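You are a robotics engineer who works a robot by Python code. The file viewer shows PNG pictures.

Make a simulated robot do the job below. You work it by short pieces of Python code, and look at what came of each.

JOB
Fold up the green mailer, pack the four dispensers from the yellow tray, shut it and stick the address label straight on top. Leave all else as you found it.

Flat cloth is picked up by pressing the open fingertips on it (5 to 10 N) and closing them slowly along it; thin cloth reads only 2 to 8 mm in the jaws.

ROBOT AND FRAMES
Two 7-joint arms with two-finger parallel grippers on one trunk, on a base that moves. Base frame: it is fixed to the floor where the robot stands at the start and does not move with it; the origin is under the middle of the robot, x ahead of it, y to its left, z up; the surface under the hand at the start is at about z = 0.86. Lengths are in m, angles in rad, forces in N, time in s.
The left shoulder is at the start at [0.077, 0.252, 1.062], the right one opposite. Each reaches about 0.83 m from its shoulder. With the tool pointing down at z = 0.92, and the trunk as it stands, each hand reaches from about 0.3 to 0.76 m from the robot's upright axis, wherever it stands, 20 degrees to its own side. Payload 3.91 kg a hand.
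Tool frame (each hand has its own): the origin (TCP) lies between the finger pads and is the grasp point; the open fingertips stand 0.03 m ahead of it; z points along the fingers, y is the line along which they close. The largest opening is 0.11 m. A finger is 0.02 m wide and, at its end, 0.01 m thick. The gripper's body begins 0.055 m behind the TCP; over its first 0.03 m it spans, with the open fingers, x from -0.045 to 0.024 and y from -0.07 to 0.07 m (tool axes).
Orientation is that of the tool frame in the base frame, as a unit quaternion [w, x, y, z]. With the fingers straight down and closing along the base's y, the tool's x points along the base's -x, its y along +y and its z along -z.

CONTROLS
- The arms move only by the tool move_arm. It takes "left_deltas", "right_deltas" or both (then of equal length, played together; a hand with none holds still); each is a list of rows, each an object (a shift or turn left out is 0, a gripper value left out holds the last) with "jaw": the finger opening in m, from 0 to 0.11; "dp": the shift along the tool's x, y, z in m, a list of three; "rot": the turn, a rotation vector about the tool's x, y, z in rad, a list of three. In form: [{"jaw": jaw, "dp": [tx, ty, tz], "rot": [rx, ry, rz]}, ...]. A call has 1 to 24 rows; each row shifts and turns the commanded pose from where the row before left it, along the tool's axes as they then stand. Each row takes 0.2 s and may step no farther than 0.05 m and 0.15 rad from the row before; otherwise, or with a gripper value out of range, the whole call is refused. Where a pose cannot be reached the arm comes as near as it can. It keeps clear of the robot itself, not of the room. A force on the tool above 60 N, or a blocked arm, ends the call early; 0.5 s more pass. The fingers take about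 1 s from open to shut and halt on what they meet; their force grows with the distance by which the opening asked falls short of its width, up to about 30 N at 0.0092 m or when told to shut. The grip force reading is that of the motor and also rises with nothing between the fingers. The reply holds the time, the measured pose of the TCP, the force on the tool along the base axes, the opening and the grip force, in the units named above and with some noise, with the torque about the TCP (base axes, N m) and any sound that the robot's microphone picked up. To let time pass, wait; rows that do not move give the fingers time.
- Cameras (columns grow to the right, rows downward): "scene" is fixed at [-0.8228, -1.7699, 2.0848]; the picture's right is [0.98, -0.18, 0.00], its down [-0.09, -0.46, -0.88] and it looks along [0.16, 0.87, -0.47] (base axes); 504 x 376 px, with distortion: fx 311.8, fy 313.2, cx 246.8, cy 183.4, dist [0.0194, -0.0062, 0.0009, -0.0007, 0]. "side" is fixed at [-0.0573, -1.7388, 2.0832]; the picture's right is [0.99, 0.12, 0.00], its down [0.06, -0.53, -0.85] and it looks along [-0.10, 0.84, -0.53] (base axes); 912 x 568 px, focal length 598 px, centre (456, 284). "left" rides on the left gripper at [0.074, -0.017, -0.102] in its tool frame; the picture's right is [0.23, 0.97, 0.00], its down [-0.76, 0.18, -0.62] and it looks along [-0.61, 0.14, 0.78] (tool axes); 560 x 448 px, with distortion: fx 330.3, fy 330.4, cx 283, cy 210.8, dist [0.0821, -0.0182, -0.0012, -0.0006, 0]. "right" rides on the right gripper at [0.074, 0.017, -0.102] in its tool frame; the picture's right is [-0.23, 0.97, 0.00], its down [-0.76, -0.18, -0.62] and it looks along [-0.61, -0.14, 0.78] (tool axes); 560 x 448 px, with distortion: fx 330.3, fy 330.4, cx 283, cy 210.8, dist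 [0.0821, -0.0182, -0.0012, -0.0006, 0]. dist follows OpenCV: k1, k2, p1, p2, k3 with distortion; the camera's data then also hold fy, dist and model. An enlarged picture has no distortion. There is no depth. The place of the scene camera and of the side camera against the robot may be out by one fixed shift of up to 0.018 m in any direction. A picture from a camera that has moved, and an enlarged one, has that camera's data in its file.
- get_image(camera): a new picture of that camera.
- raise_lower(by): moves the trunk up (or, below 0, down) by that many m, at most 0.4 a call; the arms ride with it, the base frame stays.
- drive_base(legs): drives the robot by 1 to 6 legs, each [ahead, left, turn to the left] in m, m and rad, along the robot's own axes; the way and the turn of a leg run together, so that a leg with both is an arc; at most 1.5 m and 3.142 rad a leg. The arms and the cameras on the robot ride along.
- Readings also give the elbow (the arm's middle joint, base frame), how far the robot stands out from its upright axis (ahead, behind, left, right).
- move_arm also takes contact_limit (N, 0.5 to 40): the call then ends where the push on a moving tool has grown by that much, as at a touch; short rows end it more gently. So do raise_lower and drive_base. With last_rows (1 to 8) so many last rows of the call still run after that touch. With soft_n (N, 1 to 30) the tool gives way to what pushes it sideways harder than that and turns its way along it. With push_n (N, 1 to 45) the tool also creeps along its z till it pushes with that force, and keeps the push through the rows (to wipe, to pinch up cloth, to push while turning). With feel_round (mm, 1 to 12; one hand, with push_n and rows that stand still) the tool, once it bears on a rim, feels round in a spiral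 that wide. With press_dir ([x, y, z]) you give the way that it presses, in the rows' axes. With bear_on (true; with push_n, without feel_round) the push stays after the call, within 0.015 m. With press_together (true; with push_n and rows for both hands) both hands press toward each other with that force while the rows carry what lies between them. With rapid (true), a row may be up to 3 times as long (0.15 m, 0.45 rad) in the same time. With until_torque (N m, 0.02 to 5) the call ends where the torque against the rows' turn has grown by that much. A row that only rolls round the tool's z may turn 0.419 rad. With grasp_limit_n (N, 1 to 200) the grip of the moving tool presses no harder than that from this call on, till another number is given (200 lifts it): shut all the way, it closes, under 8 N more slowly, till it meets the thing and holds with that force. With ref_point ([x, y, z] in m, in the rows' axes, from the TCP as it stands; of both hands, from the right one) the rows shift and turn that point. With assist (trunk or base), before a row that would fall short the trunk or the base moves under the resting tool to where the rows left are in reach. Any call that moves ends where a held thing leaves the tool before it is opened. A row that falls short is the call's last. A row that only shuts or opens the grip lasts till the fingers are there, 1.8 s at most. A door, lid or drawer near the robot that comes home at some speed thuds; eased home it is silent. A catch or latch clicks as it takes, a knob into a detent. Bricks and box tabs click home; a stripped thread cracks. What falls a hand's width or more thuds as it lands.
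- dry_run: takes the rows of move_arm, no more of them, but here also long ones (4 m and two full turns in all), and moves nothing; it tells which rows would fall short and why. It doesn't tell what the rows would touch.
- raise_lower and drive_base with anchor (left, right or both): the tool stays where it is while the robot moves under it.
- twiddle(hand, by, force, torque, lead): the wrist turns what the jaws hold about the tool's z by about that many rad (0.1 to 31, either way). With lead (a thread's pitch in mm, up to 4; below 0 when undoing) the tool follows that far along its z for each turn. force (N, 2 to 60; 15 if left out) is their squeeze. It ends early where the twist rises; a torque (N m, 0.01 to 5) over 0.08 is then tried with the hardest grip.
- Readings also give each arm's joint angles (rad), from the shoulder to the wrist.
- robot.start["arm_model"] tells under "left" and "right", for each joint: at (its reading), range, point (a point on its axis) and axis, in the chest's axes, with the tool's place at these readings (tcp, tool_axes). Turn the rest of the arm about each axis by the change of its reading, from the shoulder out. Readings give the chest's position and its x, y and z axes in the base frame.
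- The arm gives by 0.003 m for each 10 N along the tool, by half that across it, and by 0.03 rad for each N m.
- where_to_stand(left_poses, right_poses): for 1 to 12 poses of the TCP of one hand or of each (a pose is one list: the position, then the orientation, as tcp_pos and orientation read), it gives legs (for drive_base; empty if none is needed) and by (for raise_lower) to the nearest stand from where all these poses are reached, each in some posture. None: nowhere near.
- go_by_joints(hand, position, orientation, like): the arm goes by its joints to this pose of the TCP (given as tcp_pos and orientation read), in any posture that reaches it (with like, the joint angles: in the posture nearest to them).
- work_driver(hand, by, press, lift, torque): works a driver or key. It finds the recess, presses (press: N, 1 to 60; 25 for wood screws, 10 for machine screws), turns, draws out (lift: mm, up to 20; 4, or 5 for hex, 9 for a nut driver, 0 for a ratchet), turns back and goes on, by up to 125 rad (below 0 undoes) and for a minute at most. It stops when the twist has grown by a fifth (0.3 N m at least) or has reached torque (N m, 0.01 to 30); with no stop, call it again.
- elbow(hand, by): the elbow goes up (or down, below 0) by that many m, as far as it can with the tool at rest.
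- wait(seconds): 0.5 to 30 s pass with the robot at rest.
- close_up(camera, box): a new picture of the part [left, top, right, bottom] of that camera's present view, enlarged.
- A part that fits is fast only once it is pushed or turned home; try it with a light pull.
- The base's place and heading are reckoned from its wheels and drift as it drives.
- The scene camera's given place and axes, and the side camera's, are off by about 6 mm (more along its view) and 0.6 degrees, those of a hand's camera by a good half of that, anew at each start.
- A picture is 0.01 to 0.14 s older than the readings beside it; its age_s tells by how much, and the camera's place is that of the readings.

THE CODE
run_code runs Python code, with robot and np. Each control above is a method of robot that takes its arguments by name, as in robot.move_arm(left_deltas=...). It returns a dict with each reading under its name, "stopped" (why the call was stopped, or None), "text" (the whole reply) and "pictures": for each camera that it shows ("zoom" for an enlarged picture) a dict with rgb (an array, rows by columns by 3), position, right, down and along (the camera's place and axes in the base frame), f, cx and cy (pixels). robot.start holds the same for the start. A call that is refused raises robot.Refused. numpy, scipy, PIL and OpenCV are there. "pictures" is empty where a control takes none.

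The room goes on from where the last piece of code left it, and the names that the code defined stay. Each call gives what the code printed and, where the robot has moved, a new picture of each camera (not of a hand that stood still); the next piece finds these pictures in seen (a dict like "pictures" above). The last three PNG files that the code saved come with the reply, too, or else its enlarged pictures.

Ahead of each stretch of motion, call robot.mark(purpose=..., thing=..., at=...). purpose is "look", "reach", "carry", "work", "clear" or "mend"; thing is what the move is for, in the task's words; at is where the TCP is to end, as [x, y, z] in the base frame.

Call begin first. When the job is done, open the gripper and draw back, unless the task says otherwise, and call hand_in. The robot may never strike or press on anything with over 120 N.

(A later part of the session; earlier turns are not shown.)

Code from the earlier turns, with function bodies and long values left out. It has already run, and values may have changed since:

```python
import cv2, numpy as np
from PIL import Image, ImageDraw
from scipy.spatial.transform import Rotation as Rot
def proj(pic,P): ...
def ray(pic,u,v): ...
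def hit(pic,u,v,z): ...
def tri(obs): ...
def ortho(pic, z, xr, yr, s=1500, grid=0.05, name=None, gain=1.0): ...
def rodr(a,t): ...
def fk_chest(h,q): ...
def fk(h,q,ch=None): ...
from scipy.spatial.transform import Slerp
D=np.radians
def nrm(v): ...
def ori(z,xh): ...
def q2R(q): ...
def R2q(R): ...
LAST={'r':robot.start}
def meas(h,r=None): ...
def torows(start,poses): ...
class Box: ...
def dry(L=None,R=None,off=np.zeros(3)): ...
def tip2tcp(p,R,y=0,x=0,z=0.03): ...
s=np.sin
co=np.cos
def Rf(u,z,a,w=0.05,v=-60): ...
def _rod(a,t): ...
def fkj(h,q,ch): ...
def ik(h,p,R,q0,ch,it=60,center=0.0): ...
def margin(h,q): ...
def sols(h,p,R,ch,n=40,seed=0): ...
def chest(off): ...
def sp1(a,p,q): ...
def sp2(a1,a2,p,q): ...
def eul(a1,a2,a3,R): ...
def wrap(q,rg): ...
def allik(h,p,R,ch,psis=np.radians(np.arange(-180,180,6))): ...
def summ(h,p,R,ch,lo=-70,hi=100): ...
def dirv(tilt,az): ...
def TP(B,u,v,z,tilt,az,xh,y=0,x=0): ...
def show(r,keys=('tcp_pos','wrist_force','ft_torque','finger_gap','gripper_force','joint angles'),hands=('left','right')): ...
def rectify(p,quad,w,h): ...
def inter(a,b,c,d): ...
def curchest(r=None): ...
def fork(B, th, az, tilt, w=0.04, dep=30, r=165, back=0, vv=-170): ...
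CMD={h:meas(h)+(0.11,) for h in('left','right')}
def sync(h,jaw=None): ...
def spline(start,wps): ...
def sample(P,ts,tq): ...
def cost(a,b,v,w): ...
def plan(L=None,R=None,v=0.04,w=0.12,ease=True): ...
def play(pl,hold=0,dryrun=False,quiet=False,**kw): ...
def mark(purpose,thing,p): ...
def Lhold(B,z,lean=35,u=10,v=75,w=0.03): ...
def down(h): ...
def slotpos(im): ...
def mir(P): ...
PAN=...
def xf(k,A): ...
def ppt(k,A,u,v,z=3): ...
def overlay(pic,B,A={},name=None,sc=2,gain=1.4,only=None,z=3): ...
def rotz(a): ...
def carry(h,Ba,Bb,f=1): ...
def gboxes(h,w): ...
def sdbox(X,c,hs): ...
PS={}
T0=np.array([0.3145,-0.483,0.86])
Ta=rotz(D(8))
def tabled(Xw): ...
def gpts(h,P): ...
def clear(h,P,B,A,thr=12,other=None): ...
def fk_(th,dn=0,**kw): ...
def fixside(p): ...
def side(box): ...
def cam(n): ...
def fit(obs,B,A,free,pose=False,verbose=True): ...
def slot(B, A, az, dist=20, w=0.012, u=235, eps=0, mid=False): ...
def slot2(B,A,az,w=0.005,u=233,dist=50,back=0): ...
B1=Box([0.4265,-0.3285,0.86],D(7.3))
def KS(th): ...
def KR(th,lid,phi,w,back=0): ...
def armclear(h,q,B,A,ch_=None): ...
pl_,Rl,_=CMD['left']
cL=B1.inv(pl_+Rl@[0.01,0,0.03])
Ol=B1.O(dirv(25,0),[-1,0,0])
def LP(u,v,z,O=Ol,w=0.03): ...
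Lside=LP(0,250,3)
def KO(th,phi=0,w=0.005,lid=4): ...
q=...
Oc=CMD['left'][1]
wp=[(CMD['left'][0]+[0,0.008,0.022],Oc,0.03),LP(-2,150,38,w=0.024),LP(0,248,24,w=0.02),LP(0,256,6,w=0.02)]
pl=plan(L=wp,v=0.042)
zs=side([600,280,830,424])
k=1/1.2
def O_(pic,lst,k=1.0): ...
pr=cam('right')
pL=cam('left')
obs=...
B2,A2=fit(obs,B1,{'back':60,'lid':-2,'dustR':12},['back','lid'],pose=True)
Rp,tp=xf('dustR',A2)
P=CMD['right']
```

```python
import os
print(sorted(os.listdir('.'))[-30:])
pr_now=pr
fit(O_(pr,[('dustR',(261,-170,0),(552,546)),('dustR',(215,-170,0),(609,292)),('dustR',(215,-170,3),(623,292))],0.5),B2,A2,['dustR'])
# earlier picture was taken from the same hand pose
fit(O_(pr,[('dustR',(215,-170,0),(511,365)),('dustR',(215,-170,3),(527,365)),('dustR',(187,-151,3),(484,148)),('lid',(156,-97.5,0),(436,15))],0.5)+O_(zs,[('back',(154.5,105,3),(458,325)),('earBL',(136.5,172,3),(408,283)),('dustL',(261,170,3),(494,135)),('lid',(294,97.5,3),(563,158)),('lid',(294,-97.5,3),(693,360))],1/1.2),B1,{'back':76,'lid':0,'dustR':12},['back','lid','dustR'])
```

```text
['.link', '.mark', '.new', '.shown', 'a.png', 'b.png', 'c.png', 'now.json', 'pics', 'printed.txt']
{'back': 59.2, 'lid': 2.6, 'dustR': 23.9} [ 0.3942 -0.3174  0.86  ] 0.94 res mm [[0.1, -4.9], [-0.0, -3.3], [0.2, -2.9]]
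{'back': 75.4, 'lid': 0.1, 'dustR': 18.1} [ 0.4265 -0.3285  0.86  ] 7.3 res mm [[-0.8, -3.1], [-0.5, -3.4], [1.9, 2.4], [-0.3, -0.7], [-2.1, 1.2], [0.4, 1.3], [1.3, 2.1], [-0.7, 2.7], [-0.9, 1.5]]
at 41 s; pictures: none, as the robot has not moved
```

```python
B2=Box([0.3942,-0.3164,0.86],D(0.94))
def KO(th,phi=0,w=0.005,lid=4,az=None,back=0): 
    Aa={'back':th,'lid':lid,'dustR':phi}
    return slot2(B2,Aa,az or np.interp(th,[60,90,110,137],[104,112,118,122]),w=w,dist=45,u=230,back=back),Aa
q=np.array(LAST['r']['right_joint angles']);sync('left',0.02)
ks=[KO(70,20,0.022),KO(80,14,0.006),KO(92,6),KO(105,-4),KO(118,-15),KO(131,-28)]
for P,Aa in ks:
    q,e,pts=ik('right',P[0],P[1],q,curchest())
    print(Aa['back'],P[0],P[1][:,2],clear('right',P,B2,Aa,thr=15),'| L',clear('left',CMD['left'],B2,Aa,thr=25),'|',q.round(2),pts[3].round(2),armclear('right',q,B2,Aa))
pl=plan(R=[a[0] for a in ks],v=0.025,w=0.1);print(len(pl['right']),play(pl,dryrun=True))
```

```text
70 [ 0.5012 -0.4635  1.0186] [ 0.2211  0.904  -0.366 ] f+/dustR 9, f-/dustR 9 | L f-/stripL 24, f+/inL 0, f-/inL -0, f+/table 2, f-/table 3 | [ 1.67  0.83 -0.8   1.63  2.04 -1.05 -0.49] [ 0.21 -0.78  0.97] 
80 [ 0.479  -0.4653  1.0215] [ 0.1774  0.9186 -0.3531] f+/dustR 1, f-/dustR 1 | L f-/stripL 24, f+/inL 0, f-/inL -0, f+/table 2, f-/table 3 | [ 1.62  0.85 -0.75  1.69  2.07 -1.08 -0.67] [ 0.2  -0.78  0.97] 
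92 [ 0.4529 -0.4669  1.0213] [ 0.1211  0.9203 -0.3721] f+/dustR 1, f-/dustR 1 | L f-/stripL 24, f+/inL 0, f-/inL -0, f+/table 2, f-/table 3 | [ 1.58  0.88 -0.71  1.75  2.09 -1.13 -0.89] [ 0.19 -0.79  0.96] 
105 [ 0.4261 -0.4672  1.0171] [ 0.0716  0.894  -0.4422] f+/dustR 1, f-/dustR 1 | L body/dustL 19, f-/stripL 24, f+/inL 0, f-/inL -0, f+/table 2, f-/table 3 | [ 1.57  0.9  -0.69  1.83  2.06 -1.2  -1.1 ] [ 0.18 -0.8   0.97] 
118 [ 0.4006 -0.4657  1.009 ] [ 0.0529  0.8443 -0.5333] f+/dustR 1, f-/dustR 1 | L body/dustL 2, f-/stripL 24, f+/inL 0, f-/inL -0, f+/table 2, f-/table 3 | [ 1.57  0.93 -0.68  1.92  2.   -1.26 -1.3 ] [ 0.18 -0.8   0.97] 
131 [ 0.3769 -0.4615  0.9979] [ 0.0687  0.7572 -0.6496] f+/dustR 1, f-/dustR 1 | L body/dustL -2, f-/stripL 24, f+/inL 0, f-/inL -0, f+/table 2, f-/table 3 | [ 1.6   0.94 -0.7   2.04  1.89 -1.32 -1.46] [ 0.18 -0.8   0.98] 
24 every row is in reach
at 41 s; pictures: scene, side
```

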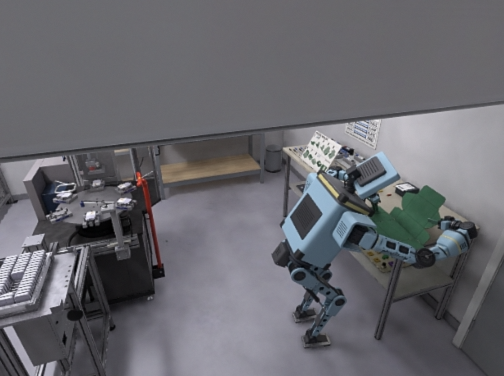

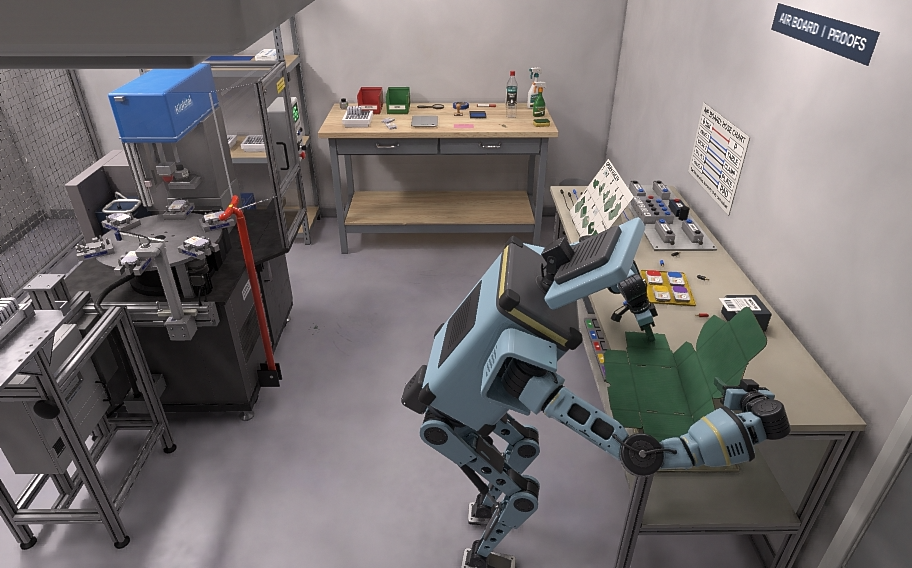

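```python
p,R,w=CMD['left'];piv=p+R@[0.01,0.013,0.03]
Rr=_rod(B2.R[:,0],D(-11));Ln=(piv+Rr@(p-piv),Rr@R,w)
print([clear('left',Ln,B2,a[1],thr=25) for a in ks[-2:]])
mark('work','green mailer (hold it down)',Ln[0])
r=play(plan(L=[Ln],w=0.08),push_n=15,press_dir=down('left'),bear_on=True)
mark('work','green mailer (fold back wall up)',ks[-1][0][0])
def playall(pl,**kw):
    r=play(pl,**kw)
    return r
r=play(plan(R=[a[0] for a in ks],v=0.028,w=0.11),hold=0)
zs=side([580,280,810,424]);pr=cam('right');overlay(zs,B2,ks[-1][1],name='a.png',sc=1.2);overlay(pr,B2,ks[-1][1],name='b.png')
```

```text
['body/dustL 23, f+/inL -1, f-/inL 4, f+/table 1, f-/table 7', 'body/dustL 17, f+/inL -1, f-/inL 4, f+/table 1, f-/table 7']
t 42.7 stopped: None
  left [0.3935, -0.0669, 0.8956] [-0.8, 1.8, 17.2] [0.22, -0.03, -0.05] 0.02 0.1 [1.902, 1.035, -1.299, 2.269, 1.154, -1.431, 1.384]
  right [0.5279, -0.4694, 1.019] [0.6, -0.2, -0.2] [-0.01, 0.0, 0.02] 0.0502 0.3 [1.782, 0.562, -0.752, 1.084, 2.213, -1.562, -1.11]
  >> left joints allow a turn about the tool's z of: [4.538, -1.92]
  err left [ 1.4  0.2 -0.2] [ 0.4 -0.1  0.1]
t 48.3 stopped: None
  left [0.3935, -0.067, 0.8957] [-0.3, 1.5, 15.2] [0.2, -0.01, 0.02] 0.0199 0.0 [1.901, 1.035, -1.299, 2.269, 1.154, -1.429, 1.386]
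  right [0.3758, -0.4624, 0.9991] [-0.1, -1.1, 1.2] [0.08, 0.02, -0.02] 0.0063 1.3 [1.578, 0.937, -0.675, 2.039, 1.885, -1.325, -1.456]
  >> right joints allow a turn about the tool's z of: [4.538, -1.571]
  err right [-1.1 -0.9  1.2] [ 0.3 -0.1 -0. ]
at 48 s; pictures: scene, right, left, side, a.png, b.png
```

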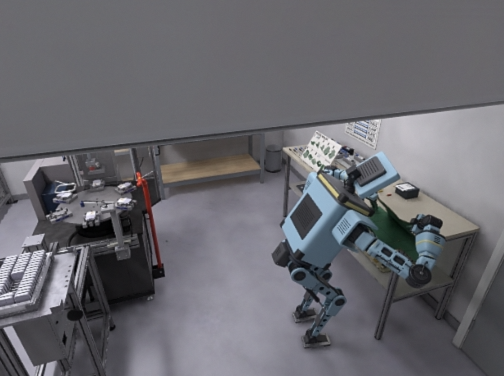

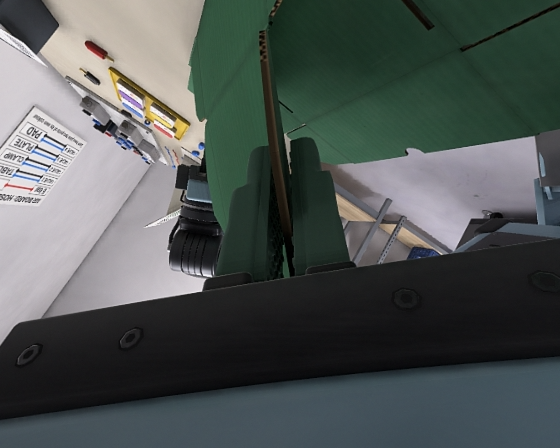

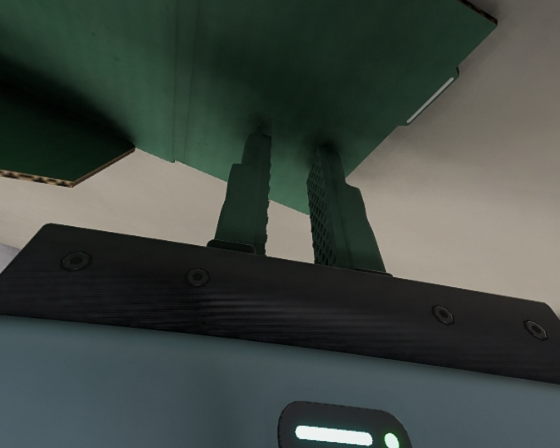

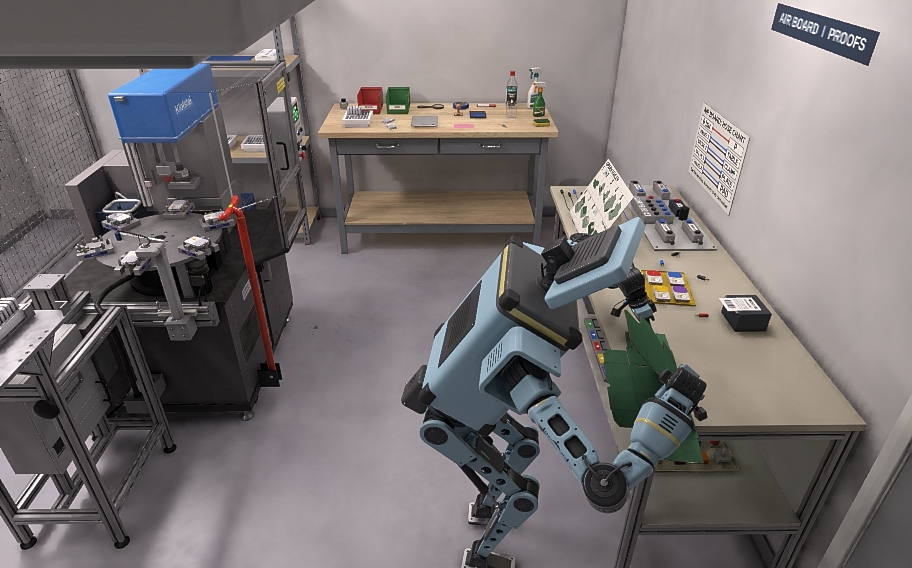

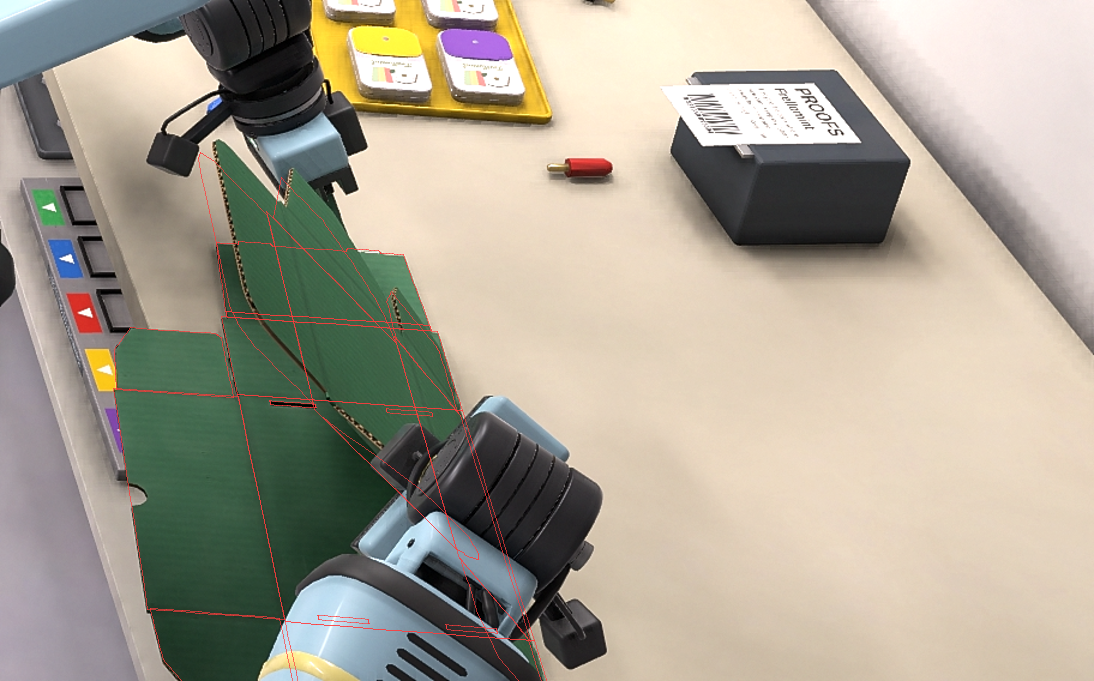

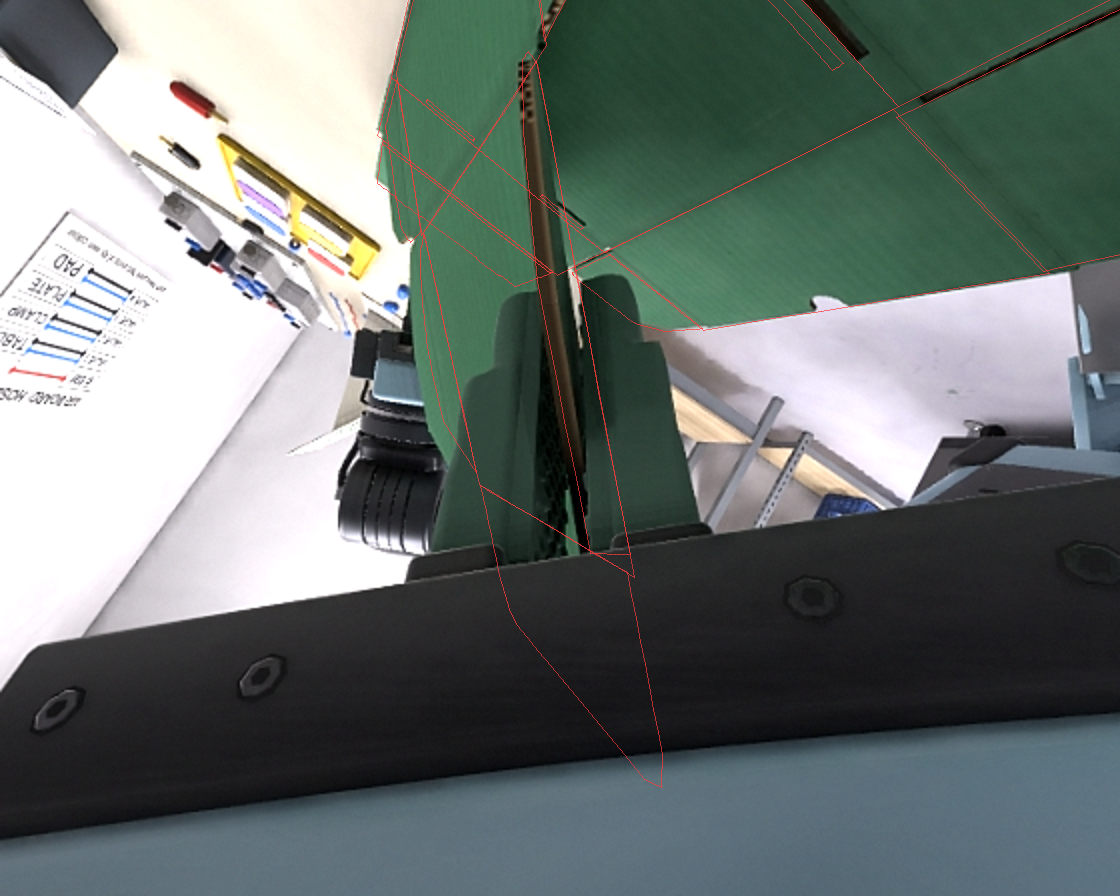

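```python
r=robot.wait(seconds=1.5);show(r);print(r.get('right_mean force'))
ks2=[KO(118,-20),KO(102,-8,0.008,lid=3),KO(90,0,0.025,lid=2),KO(82,3,0.06,lid=1)]
mark('work','green mailer (fold back wall up)',ks2[-1][0][0])
r=play(plan(R=[a[0] for a in ks2],v=0.03,w=0.12),hold=3);print(r['right_mean force'])
A={'back':82,'lid':1,'dustR':5}
zs=side([580,280,810,424]);pr=cam('right');overlay(zs,B2,A,name='a.png',sc=1.2);overlay(pr,B2,A,name='b.png')
```

```text
t 49.8 stopped: None
  left [0.3935, -0.067, 0.8957] [-0.5, 0.8, 13.8] [0.17, -0.04, 0.02] 0.0199 0.0 [1.901, 1.035, -1.299, 2.269, 1.154, -1.429, 1.386]
  right [0.3754, -0.4623, 0.999] [0.5, 1.7, -0.1] [0.12, 0.0, -0.08] 0.0046 2.0 [1.576, 0.939, -0.675, 2.04, 1.885, -1.325, -1.454]
[0.37, 0.99, 0.8]
t 53.3 stopped: None
  left [0.3935, -0.0671, 0.8957] [-0.9, 1.4, 13.6] [0.2, -0.06, -0.01] 0.0199 0.0 [1.906, 1.035, -1.295, 2.269, 1.157, -1.435, 1.386]
  right [0.4859, -0.4667, 1.0223] [0.2, -1.2, -0.2] [0.01, -0.01, -0.02] 0.0603 0.3 [1.684, 0.749, -0.759, 1.478, 2.194, -1.312, -0.85]
  >> right joints allow a turn about the tool's z of: [4.189, -2.269]
  err right [-1.9  0.   1.4] [-0.2 -0.2  0.4]
[0.45, -0.29, 0.08]
at 53 s; pictures: scene, right, side, a.png, b.png
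```

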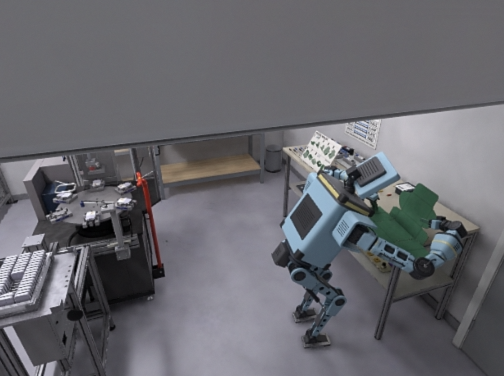

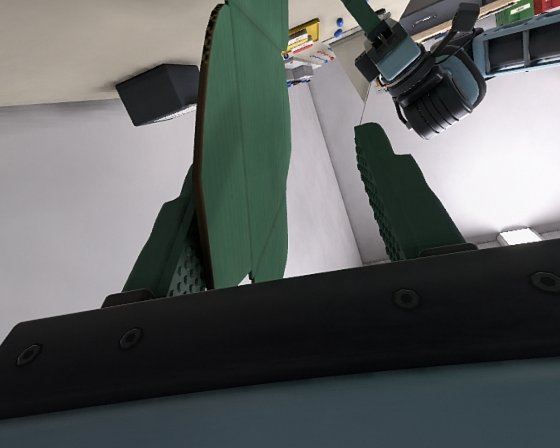

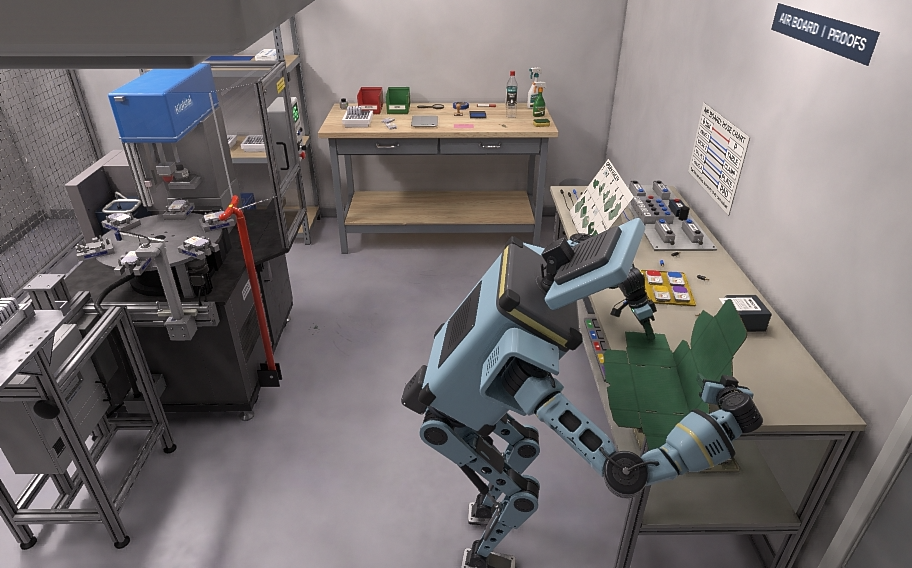

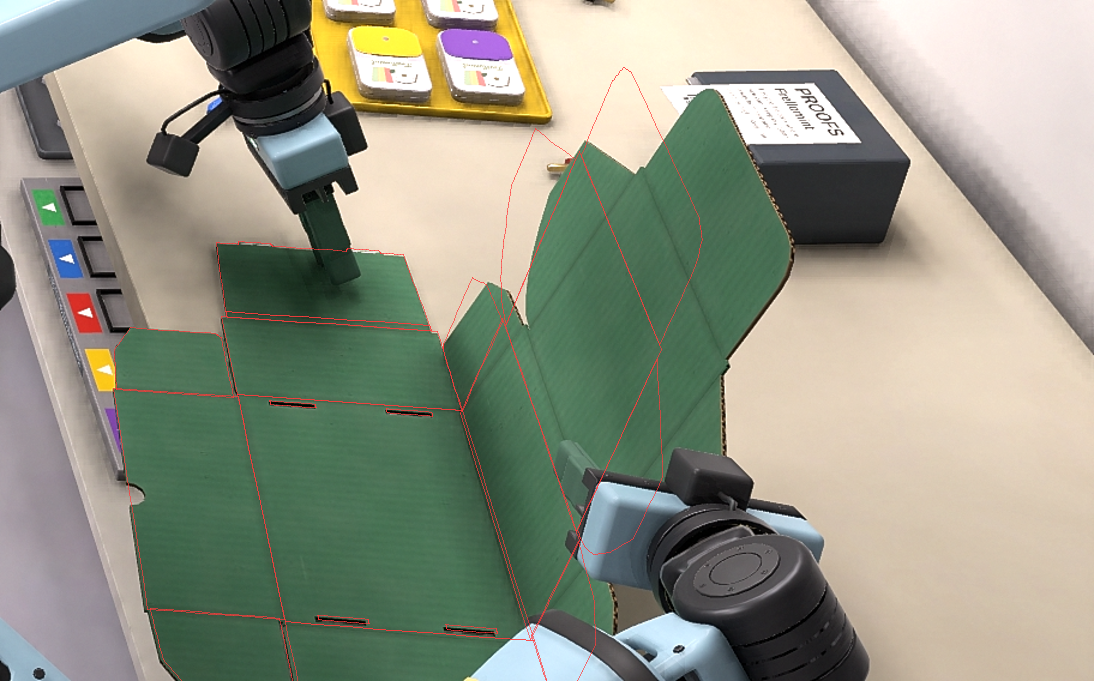

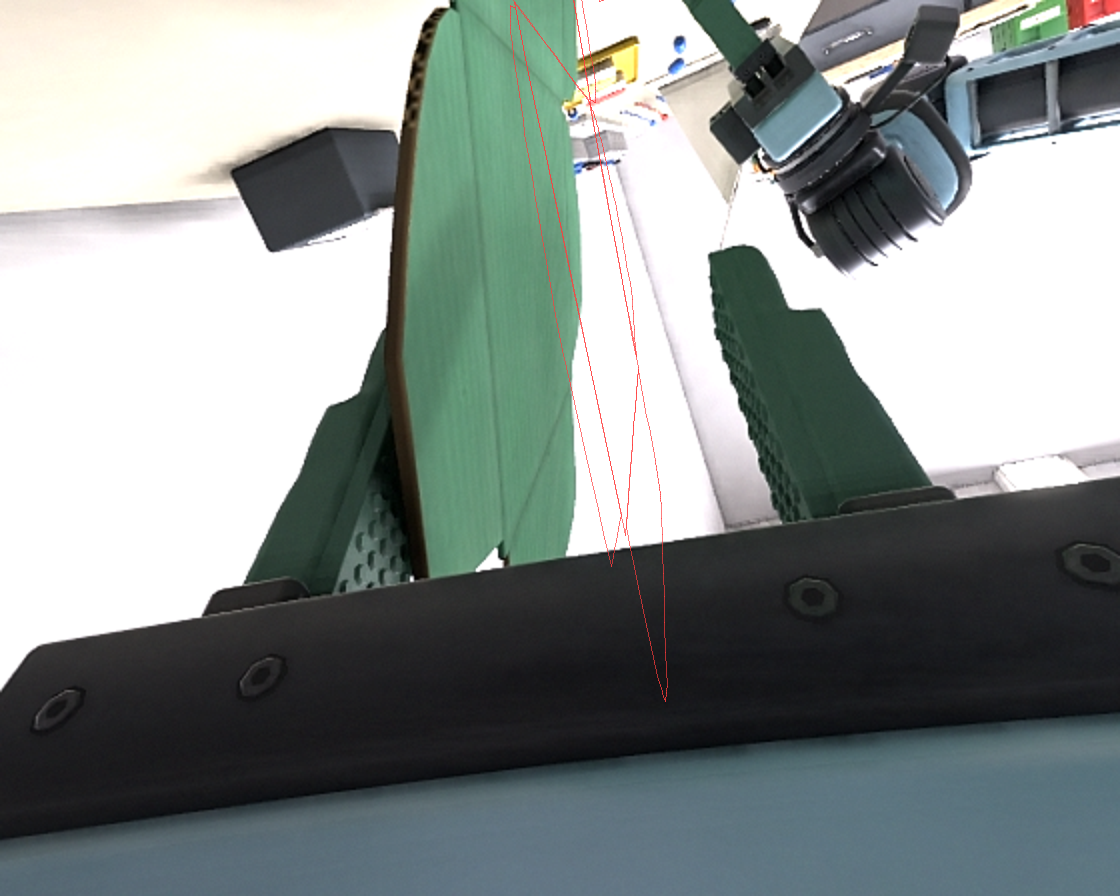

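```python
zr=robot.close_up(camera='right',box=[150,140,290,300])['pictures']['zoom']
Image.fromarray(np.clip(zr['rgb']*2.2,0,255).astype(np.uint8)).resize((zr['rgb'].shape[1]*2,zr['rgb'].shape[0]*2)).save('a.png')
obs=O_(zs,[('earBL',(136.5,172,3),(490,283)),('dustL',(261,170,3),(586,141)),('lid',(294,97.5,3),(641,168)),('lid',(294,-97.5,3),(727,361)),('back',(154.5,105,3),(524,324))],1/1.2)+O_(pr,[('dustR',(215,-170,3),(403,355)),('dustR',(187,-151,3),(417,125)),('lid',(156,-97.5,3),(456,10)),('lid',(294,-97.5,3),(507,560))],0.5)
_,A2=fit(obs,B2,{'back':72,'lid':0,'dustR':0},['back','lid','dustR'])
print(clear('right',meas('right')+(0.06,),B2,A2))
```

```text
{'back': 71.9, 'lid': 1.2, 'dustR': 4.9} [ 0.3942 -0.3164  0.86  ] 0.94 res mm [[-1.2, -1.1], [-1.2, -0.3], [-1.1, -1.5], [0.4, 2.5], [0.1, -0.1], [0.5, -3.0], [-0.7, 6.0], [-0.7, 2.4], [-2.1, -5.7]]
f-/dustR -2
at 53 s; pictures: a.png
```

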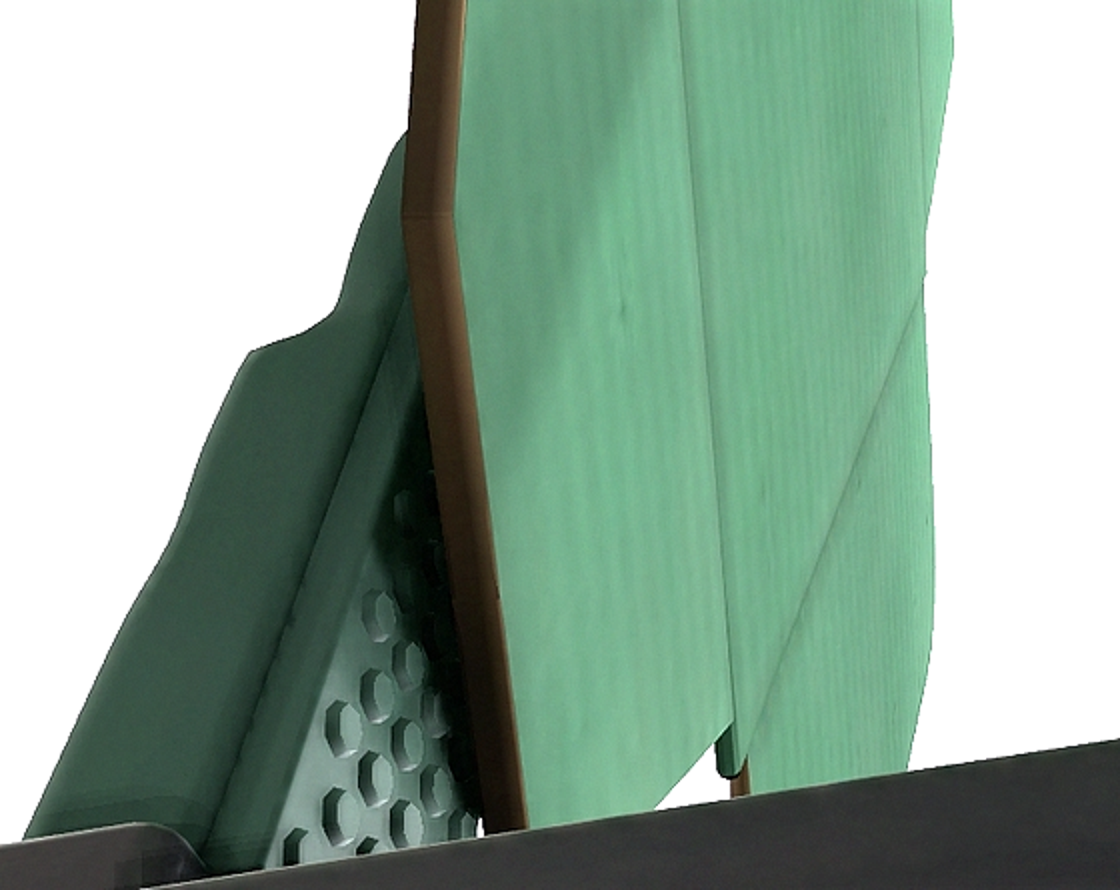

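```python
r=robot.wait(seconds=3);LAST['r']=r;print(r.get('right_mean force'),r.get('left_mean force'),r['right_ft_torque'])
zs2=side([580,280,810,424]);overlay(zs2,B2,A2,name='a.png',sc=1.2)
```

```text
[0.11, 0.0, -0.2] [-0.27, 0.9, 14.42] [0.0, -0.01, 0.01]
at 56 s; pictures: scene, side, a.png
```

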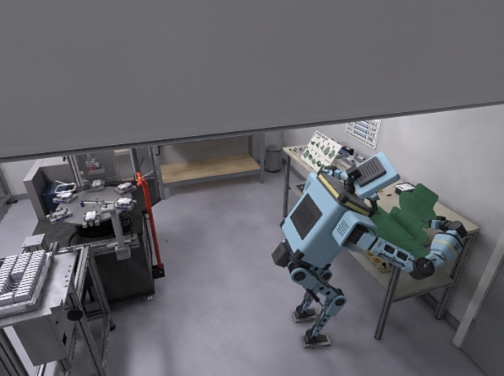

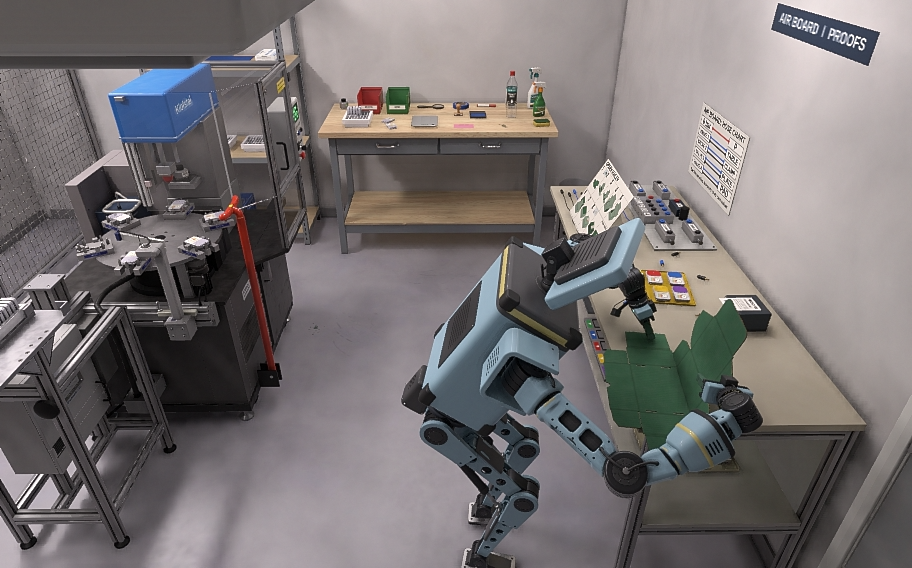

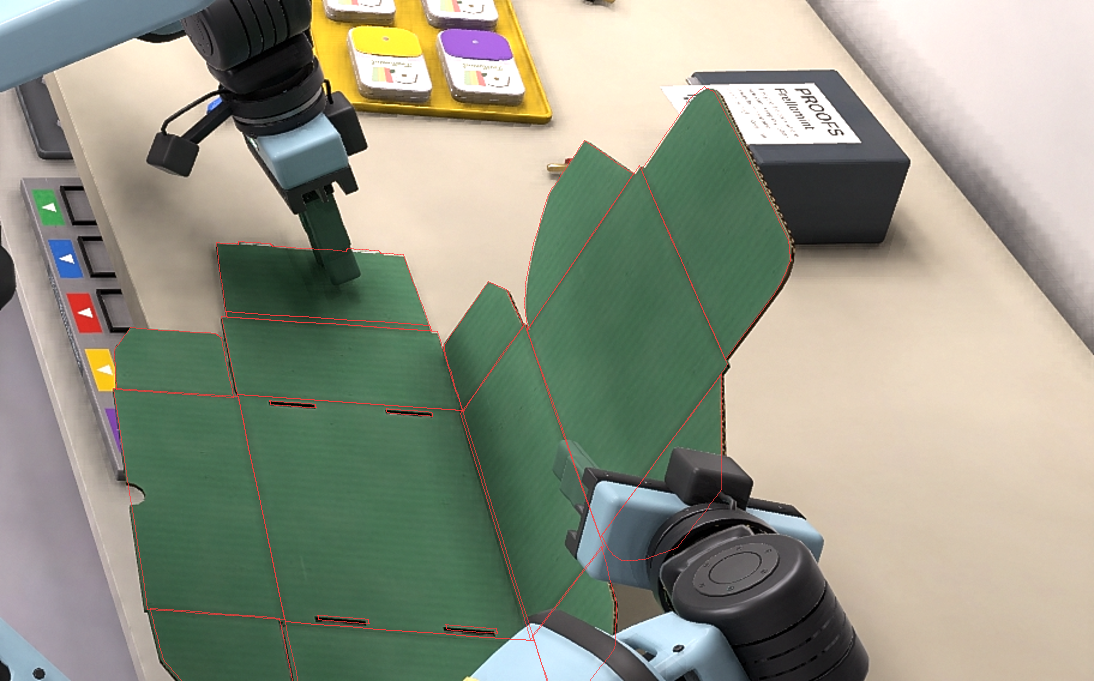

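```python
def earslot(B,A,k,t,w=0.005,a=40,r=48,back=0,rad=1):
    # slot on an ear: pivot point (20 mm behind the tip) a mm from the ear's crease, r mm above the wall's crease; t = tilt from 'down the wall'
    sg=1 if k.endswith('L') else -1;su=1 if k[3]=='B' else -1
    R,tt=xf(k,A);out=np.array([0,sg,0.]);up=np.array([su,0,0.])
    d=-out*s(D(t))-up*co(D(t));x=out*co(D(t))-up*s(D(t))*(-1)*(-1)
    x=out*co(D(t))-up*s(D(t))
    x=-x if rad<0 else x
    O=np.stack([x,np.cross(d,x),d],1)
    tcp=np.array([su*(73+r),sg*(103.5+a),1.5])-(10+back)*d
    return (B.P(*(R@tcp+tt)),B.R@R@O,w)
Ab={'back':86,'lid':1,'dustR':0}
PR=KO(86,0,0.004,lid=1)[0]
q=np.array(LAST['r']['left_joint angles'])
for rad in (1,-1):
  print('rad',rad)
  for phi,t,a,r_,back in [(0,60,40,46,60),(0,60,40,46,0),(20,52,42,46,0),(45,38,44,46,0),(70,22,46,42,0),(90,8,50,24,0)]:
    Aa=dict(Ab,earBL=phi);P=earslot(B2,Aa,'earBL',t,a=a,r=r_,back=back,rad=rad)
    print(phi,B2.inv(P[0]).round(0),'z',P[1][:,2].round(2),'x',P[1][:,0].round(2),clear('left',P,B2,Aa,thr=14,other=PR),summ('left',P[0],P[1],curchest()).split('\n')[-1])
```

```text
rad 1
0 [ 79. 204.  82.] z [-0.02 -0.87 -0.5 ] x [-0.07  0.5  -0.86] f+/earBL 6, f-/earBL 6     q6-1 psi [(-70, 15), (45, 50)] best -25 m=0.73 [ 1.63  0.84 -0.89  1.56  2.12 -1.27 -0.96]
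0 [ 77. 152.  52.] z [-0.02 -0.87 -0.5 ] x [-0.07  0.5  -0.86] f+/earBL 1, f-/earBL 1, cam/inL 7, cam/table 10     q6-1 psi [(-70, 15), (45, 45)] best -25 m=0.83 [ 1.6   0.75 -0.94  1.59  2.03 -1.17 -0.92]
20 [ 60. 150.  55.] z [ 0.24 -0.74 -0.63] x [-0.27  0.57 -0.77] body/dustL 12, f+/earBL 1, f-/earBL 1     q6-1 psi [(-70, 30), (45, 45)] best -45 m=0.61 [ 1.32  0.62 -0.52  1.9   1.4  -1.36 -0.33]
45 [ 41. 139.  58.] z [ 0.39 -0.43 -0.82] x [-0.61  0.55 -0.58] body/dustL 7, f+/earBL 1, f-/earBL 1     q6-1 psi [(-70, 45)] best -35 m=0.44 [ 1.52  0.63 -0.78  2.08  1.1  -1.53  0.37]
70 [ 30. 121.  56.] z [ 0.29 -0.12 -0.95] x [-0.9   0.3  -0.31] body/dustL 9, f+/earBL 1, f-/earBL 1     q6-1 psi [(-40, 55)] best 0 m=0.54 [ 2.19  0.6  -1.54  1.97  1.38 -1.43  1.06]
90 [ 24. 104.  39.] z [ 0.07  0.   -1.  ] x [-1.   -0.02 -0.07] f+/base 5, f-/base 5, body/lid 13, body/dustL 13, f+/earBL 1, f-/earBL 1, body/earBL 12, f+/outL 5, f-/outL 8, f+/table 8, f-/table 8     q6-1 psi [(-30, 65)] best 14 m=0.58 [ 2.39  0.43 -1.81  1.77  1.71 -1.38  1.32]
rad -1
0 [ 79. 204.  82.] z [-0.02 -0.87 -0.5 ] x [ 0.07 -0.5   0.86] f+/earBL 6, f-/earBL 6     q6-1 psi [(-70, 15), (45, 50)] best -25 m=0.73 [ 1.63  0.84 -0.89  1.56  2.12 -1.27  2.18]
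0 [ 77. 152.  52.] z [-0.02 -0.87 -0.5 ] x [ 0.07 -0.5   0.86] cam/dustL 7, f+/earBL 1, f-/earBL 1     q6-1 psi [(-70, 15), (45, 45)] best -25 m=0.78 [ 1.6   0.75 -0.94  1.59  2.03 -1.17  2.22]
20 [ 60. 150.  55.] z [ 0.24 -0.74 -0.63] x [ 0.27 -0.57  0.77] cam/dustL -5, f+/earBL 1, f-/earBL 1     q6-1 psi [(-70, 30), (45, 45)] best 20 m=0.44 [ 2.49  0.87 -2.12  1.9   2.28 -0.44  2.5 ]
45 [ 41. 139.  58.] z [ 0.39 -0.43 -0.82] x [ 0.61 -0.55  0.58] cam/dustL -8, f+/earBL 1, f-/earBL 1     q6-1 psi [(-60, 45)] best 5 m=0.44 [ 2.26  0.83 -1.69  2.08  1.36 -0.95 -2.56]
70 [ 30. 121.  56.] z [ 0.29 -0.12 -0.95] x [ 0.9  -0.3   0.31] cam/lid 3, cam/dustL -17, f+/earBL 1, f-/earBL 1     q6-1 psi [(-40, 55)] best 0 m=0.54 [ 2.19  0.6  -1.54  1.97  1.38 -1.43 -2.09]
90 [ 24. 104.  39.] z [ 0.07  0.   -1.  ] x [1.   0.02 0.07] f+/base 5, f-/base 5, cam/lid 3, cam/dustL -9, f+/earBL 1, f-/earBL 1, body/earBL 12, f+/outL 8, f-/outL 5, f+/table 8, f-/table 8     q6-1 psi [(-30, 65)] best 14 m=0.58 [ 2.39  0.43 -1.81  1.77  1.71 -1.38 -1.82]
at 56 s; pictures: none, as the robot has not moved
```

```python
mark('work','green mailer (hold back wall upright)',PR[0])
r=play(plan(R=[KO(84,2,0.02,lid=1)[0],KO(86,0,0.006,lid=1)[0]],v=0.02),quiet=True)
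P=CMD['right'];r=play({'right':[(P[0],P[1],0.0)]*3},grasp_limit_n=14);print(r.get('right_mean force'))
zs=side([580,280,810,424]);overlay(zs,B2,Ab,name='a.png',sc=1.2)
EK=[(0,55,42,46),(20,52,43,46),(45,42,45,46),(70,27,47,42),(90,10,50,26)]
for phi,t,a,r_ in EK:
    Aa=dict(Ab,earBL=phi);P=earslot(B2,Aa,'earBL',t,a=a,r=r_);print(phi,clear('left',P,B2,Aa,thr=18))
```

```text
t 58.7 stopped: None
  left [0.3935, -0.0671, 0.8957] [-0.6, 1.1, 15.1] [0.19, -0.02, -0.01] 0.0199 0.0 [1.906, 1.035, -1.295, 2.269, 1.157, -1.435, 1.386]
  right [0.4781, -0.4661, 1.0227] [0.4, -1.3, 2.5] [-0.01, 0.04, -0.03] 0.0029 15.3 [1.677, 0.752, -0.744, 1.497, 2.19, -1.339, -0.915]
  >> right joints allow a turn about the tool's z of: [4.363, -2.269]
  err right [-1.4  0.8  0.9] [ 0.1 -0.   0.1]
[0.06, -0.99, 1.21]
0 f+/back 17, f-/back 17, body/dustL 13, f+/earBL 1, f-/earBL 1
20 body/dustL 13, f+/earBL 1, f-/earBL 1
45 body/dustL 13, f+/earBL 1, f-/earBL 1
70 body/dustL 16, f+/earBL 1, f-/earBL 1
90 f+/base 7, f-/base 7, body/lid 15, body/dustL 15, f+/earBL 1, f-/earBL 1, body/earBL 14, f+/outL 7, f-/outL 9, f+/table 10, f-/table 10
at 59 s; pictures: scene, right, side, a.png
```

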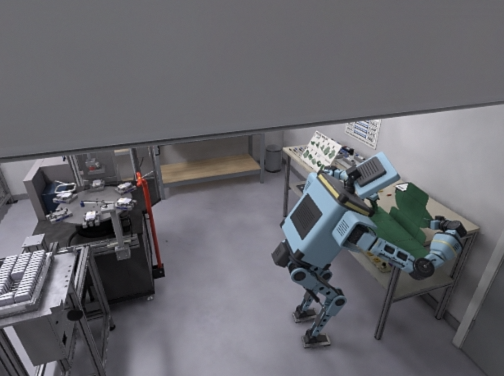

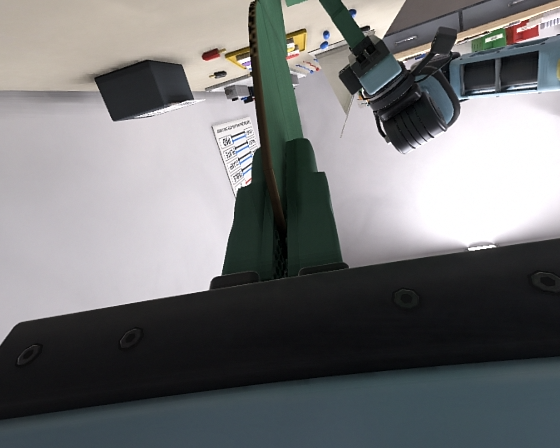

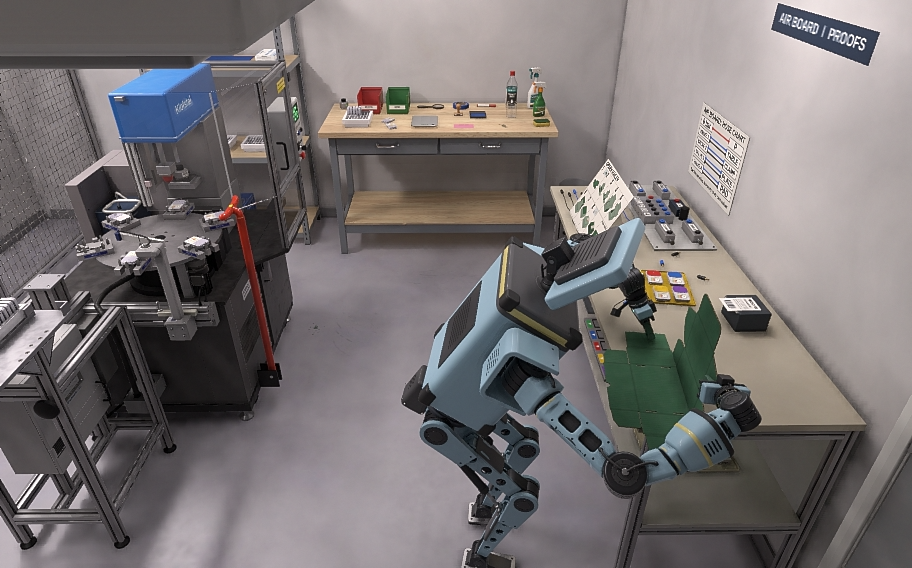

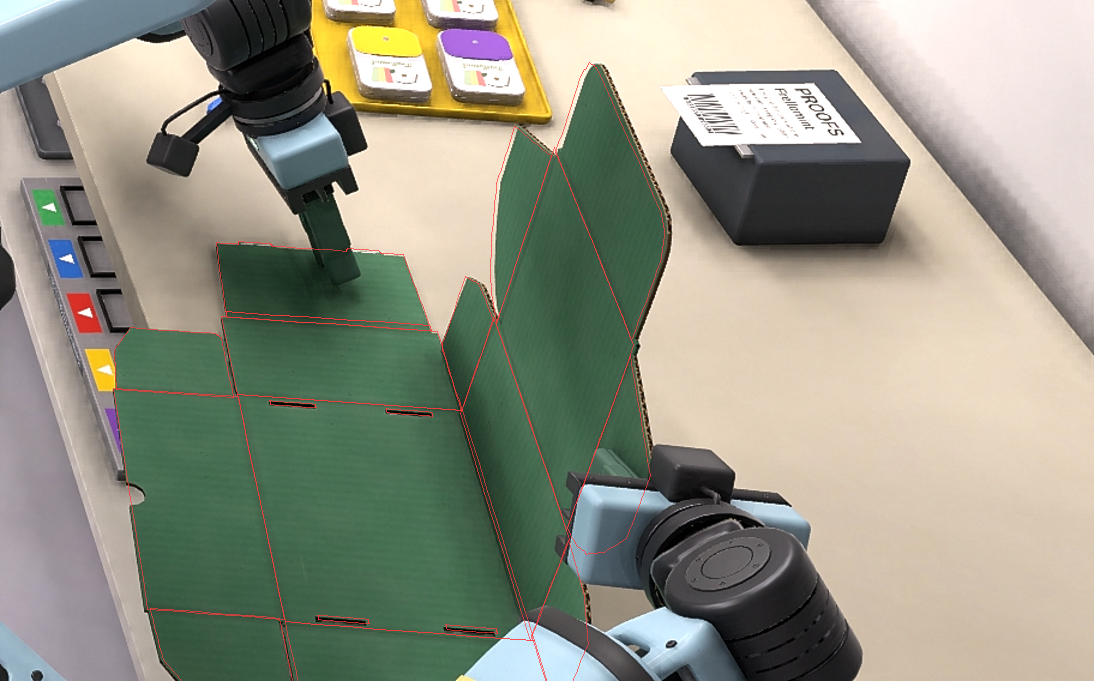

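```python
def blend(P,Q,f,dp=(0,0,0),w=None,fr=None):
    return (P[0]+(Q[0]-P[0])*f+np.array(dp),Slerp([0,1],Rot.from_matrix([P[1],Q[1]]))(f if fr is None else fr).as_matrix(),w if w is not None else P[2]+(Q[2]-P[2])*f)
sync('left',0.02)
Pe=earslot(B2,Ab,'earBL',55,w=0.035,a=42,r=46,back=58)
P=CMD['left']
wp=[blend(P,Pe,0.1,(0,0,0.022),fr=0.05),blend(P,Pe,0.55,(0,0.008,0.03),fr=0.6),Pe]
pl=plan(L=wp,v=0.035,w=0.135)
for P in pl['left']: print(B2.inv(P[0]).round(0),clear('left',P,B2,Ab,thr=20))
t=play(pl,dryrun=True);print(t)
if 'every row' in t:
    mark('reach','green mailer (left back ear)',Pe[0])
    r=play(pl)
    zs=side([580,280,810,424]);pL=cam('left');overlay(zs,B2,Ab,name='a.png',sc=1.2);overlay(pL,B2,Ab,name='b.png')
```

```text
[  8. 246.  55.] f+/inL 17, f+/table 20
[ 15. 242.  69.] 
[ 21. 240.  76.] 
[ 25. 239.  83.] 
[ 30. 237.  87.] 
[ 34. 236.  90.] 
[ 38. 234.  93.] 
[ 43. 232.  93.] 
[ 49. 229.  93.] 
[ 55. 224.  93.] 
[ 61. 218.  92.] 
[ 68. 212.  91.] f+/earBL 20
[ 75. 205.  88.] f+/earBL 17
[ 79. 201.  86.] f+/earBL 17, f-/earBL 17
every row is in reach
t 62.0 stopped: None
  left [0.4701, -0.1145, 0.9399] [-0.2, 0.5, -0.1] [0.02, -0.02, -0.03] 0.0349 0.1 [1.749, 0.852, -1.04, 1.562, 2.126, -1.258, -0.941]
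  right [0.4787, -0.4652, 1.0224] [-1.1, -1.2, 2.6] [-0.11, 0.06, -0.01] 0.0029 15.2 [1.681, 0.75, -0.744, 1.497, 2.192, -1.339, -0.911]
  >> left joints allow a turn about the tool's z of: [2.094, -4.363]
  err left [ 0.3 -0.6 -6.4] [-0.3  0.7 -0.3]
at 62 s; pictures: scene, left, side, a.png, b.png
```

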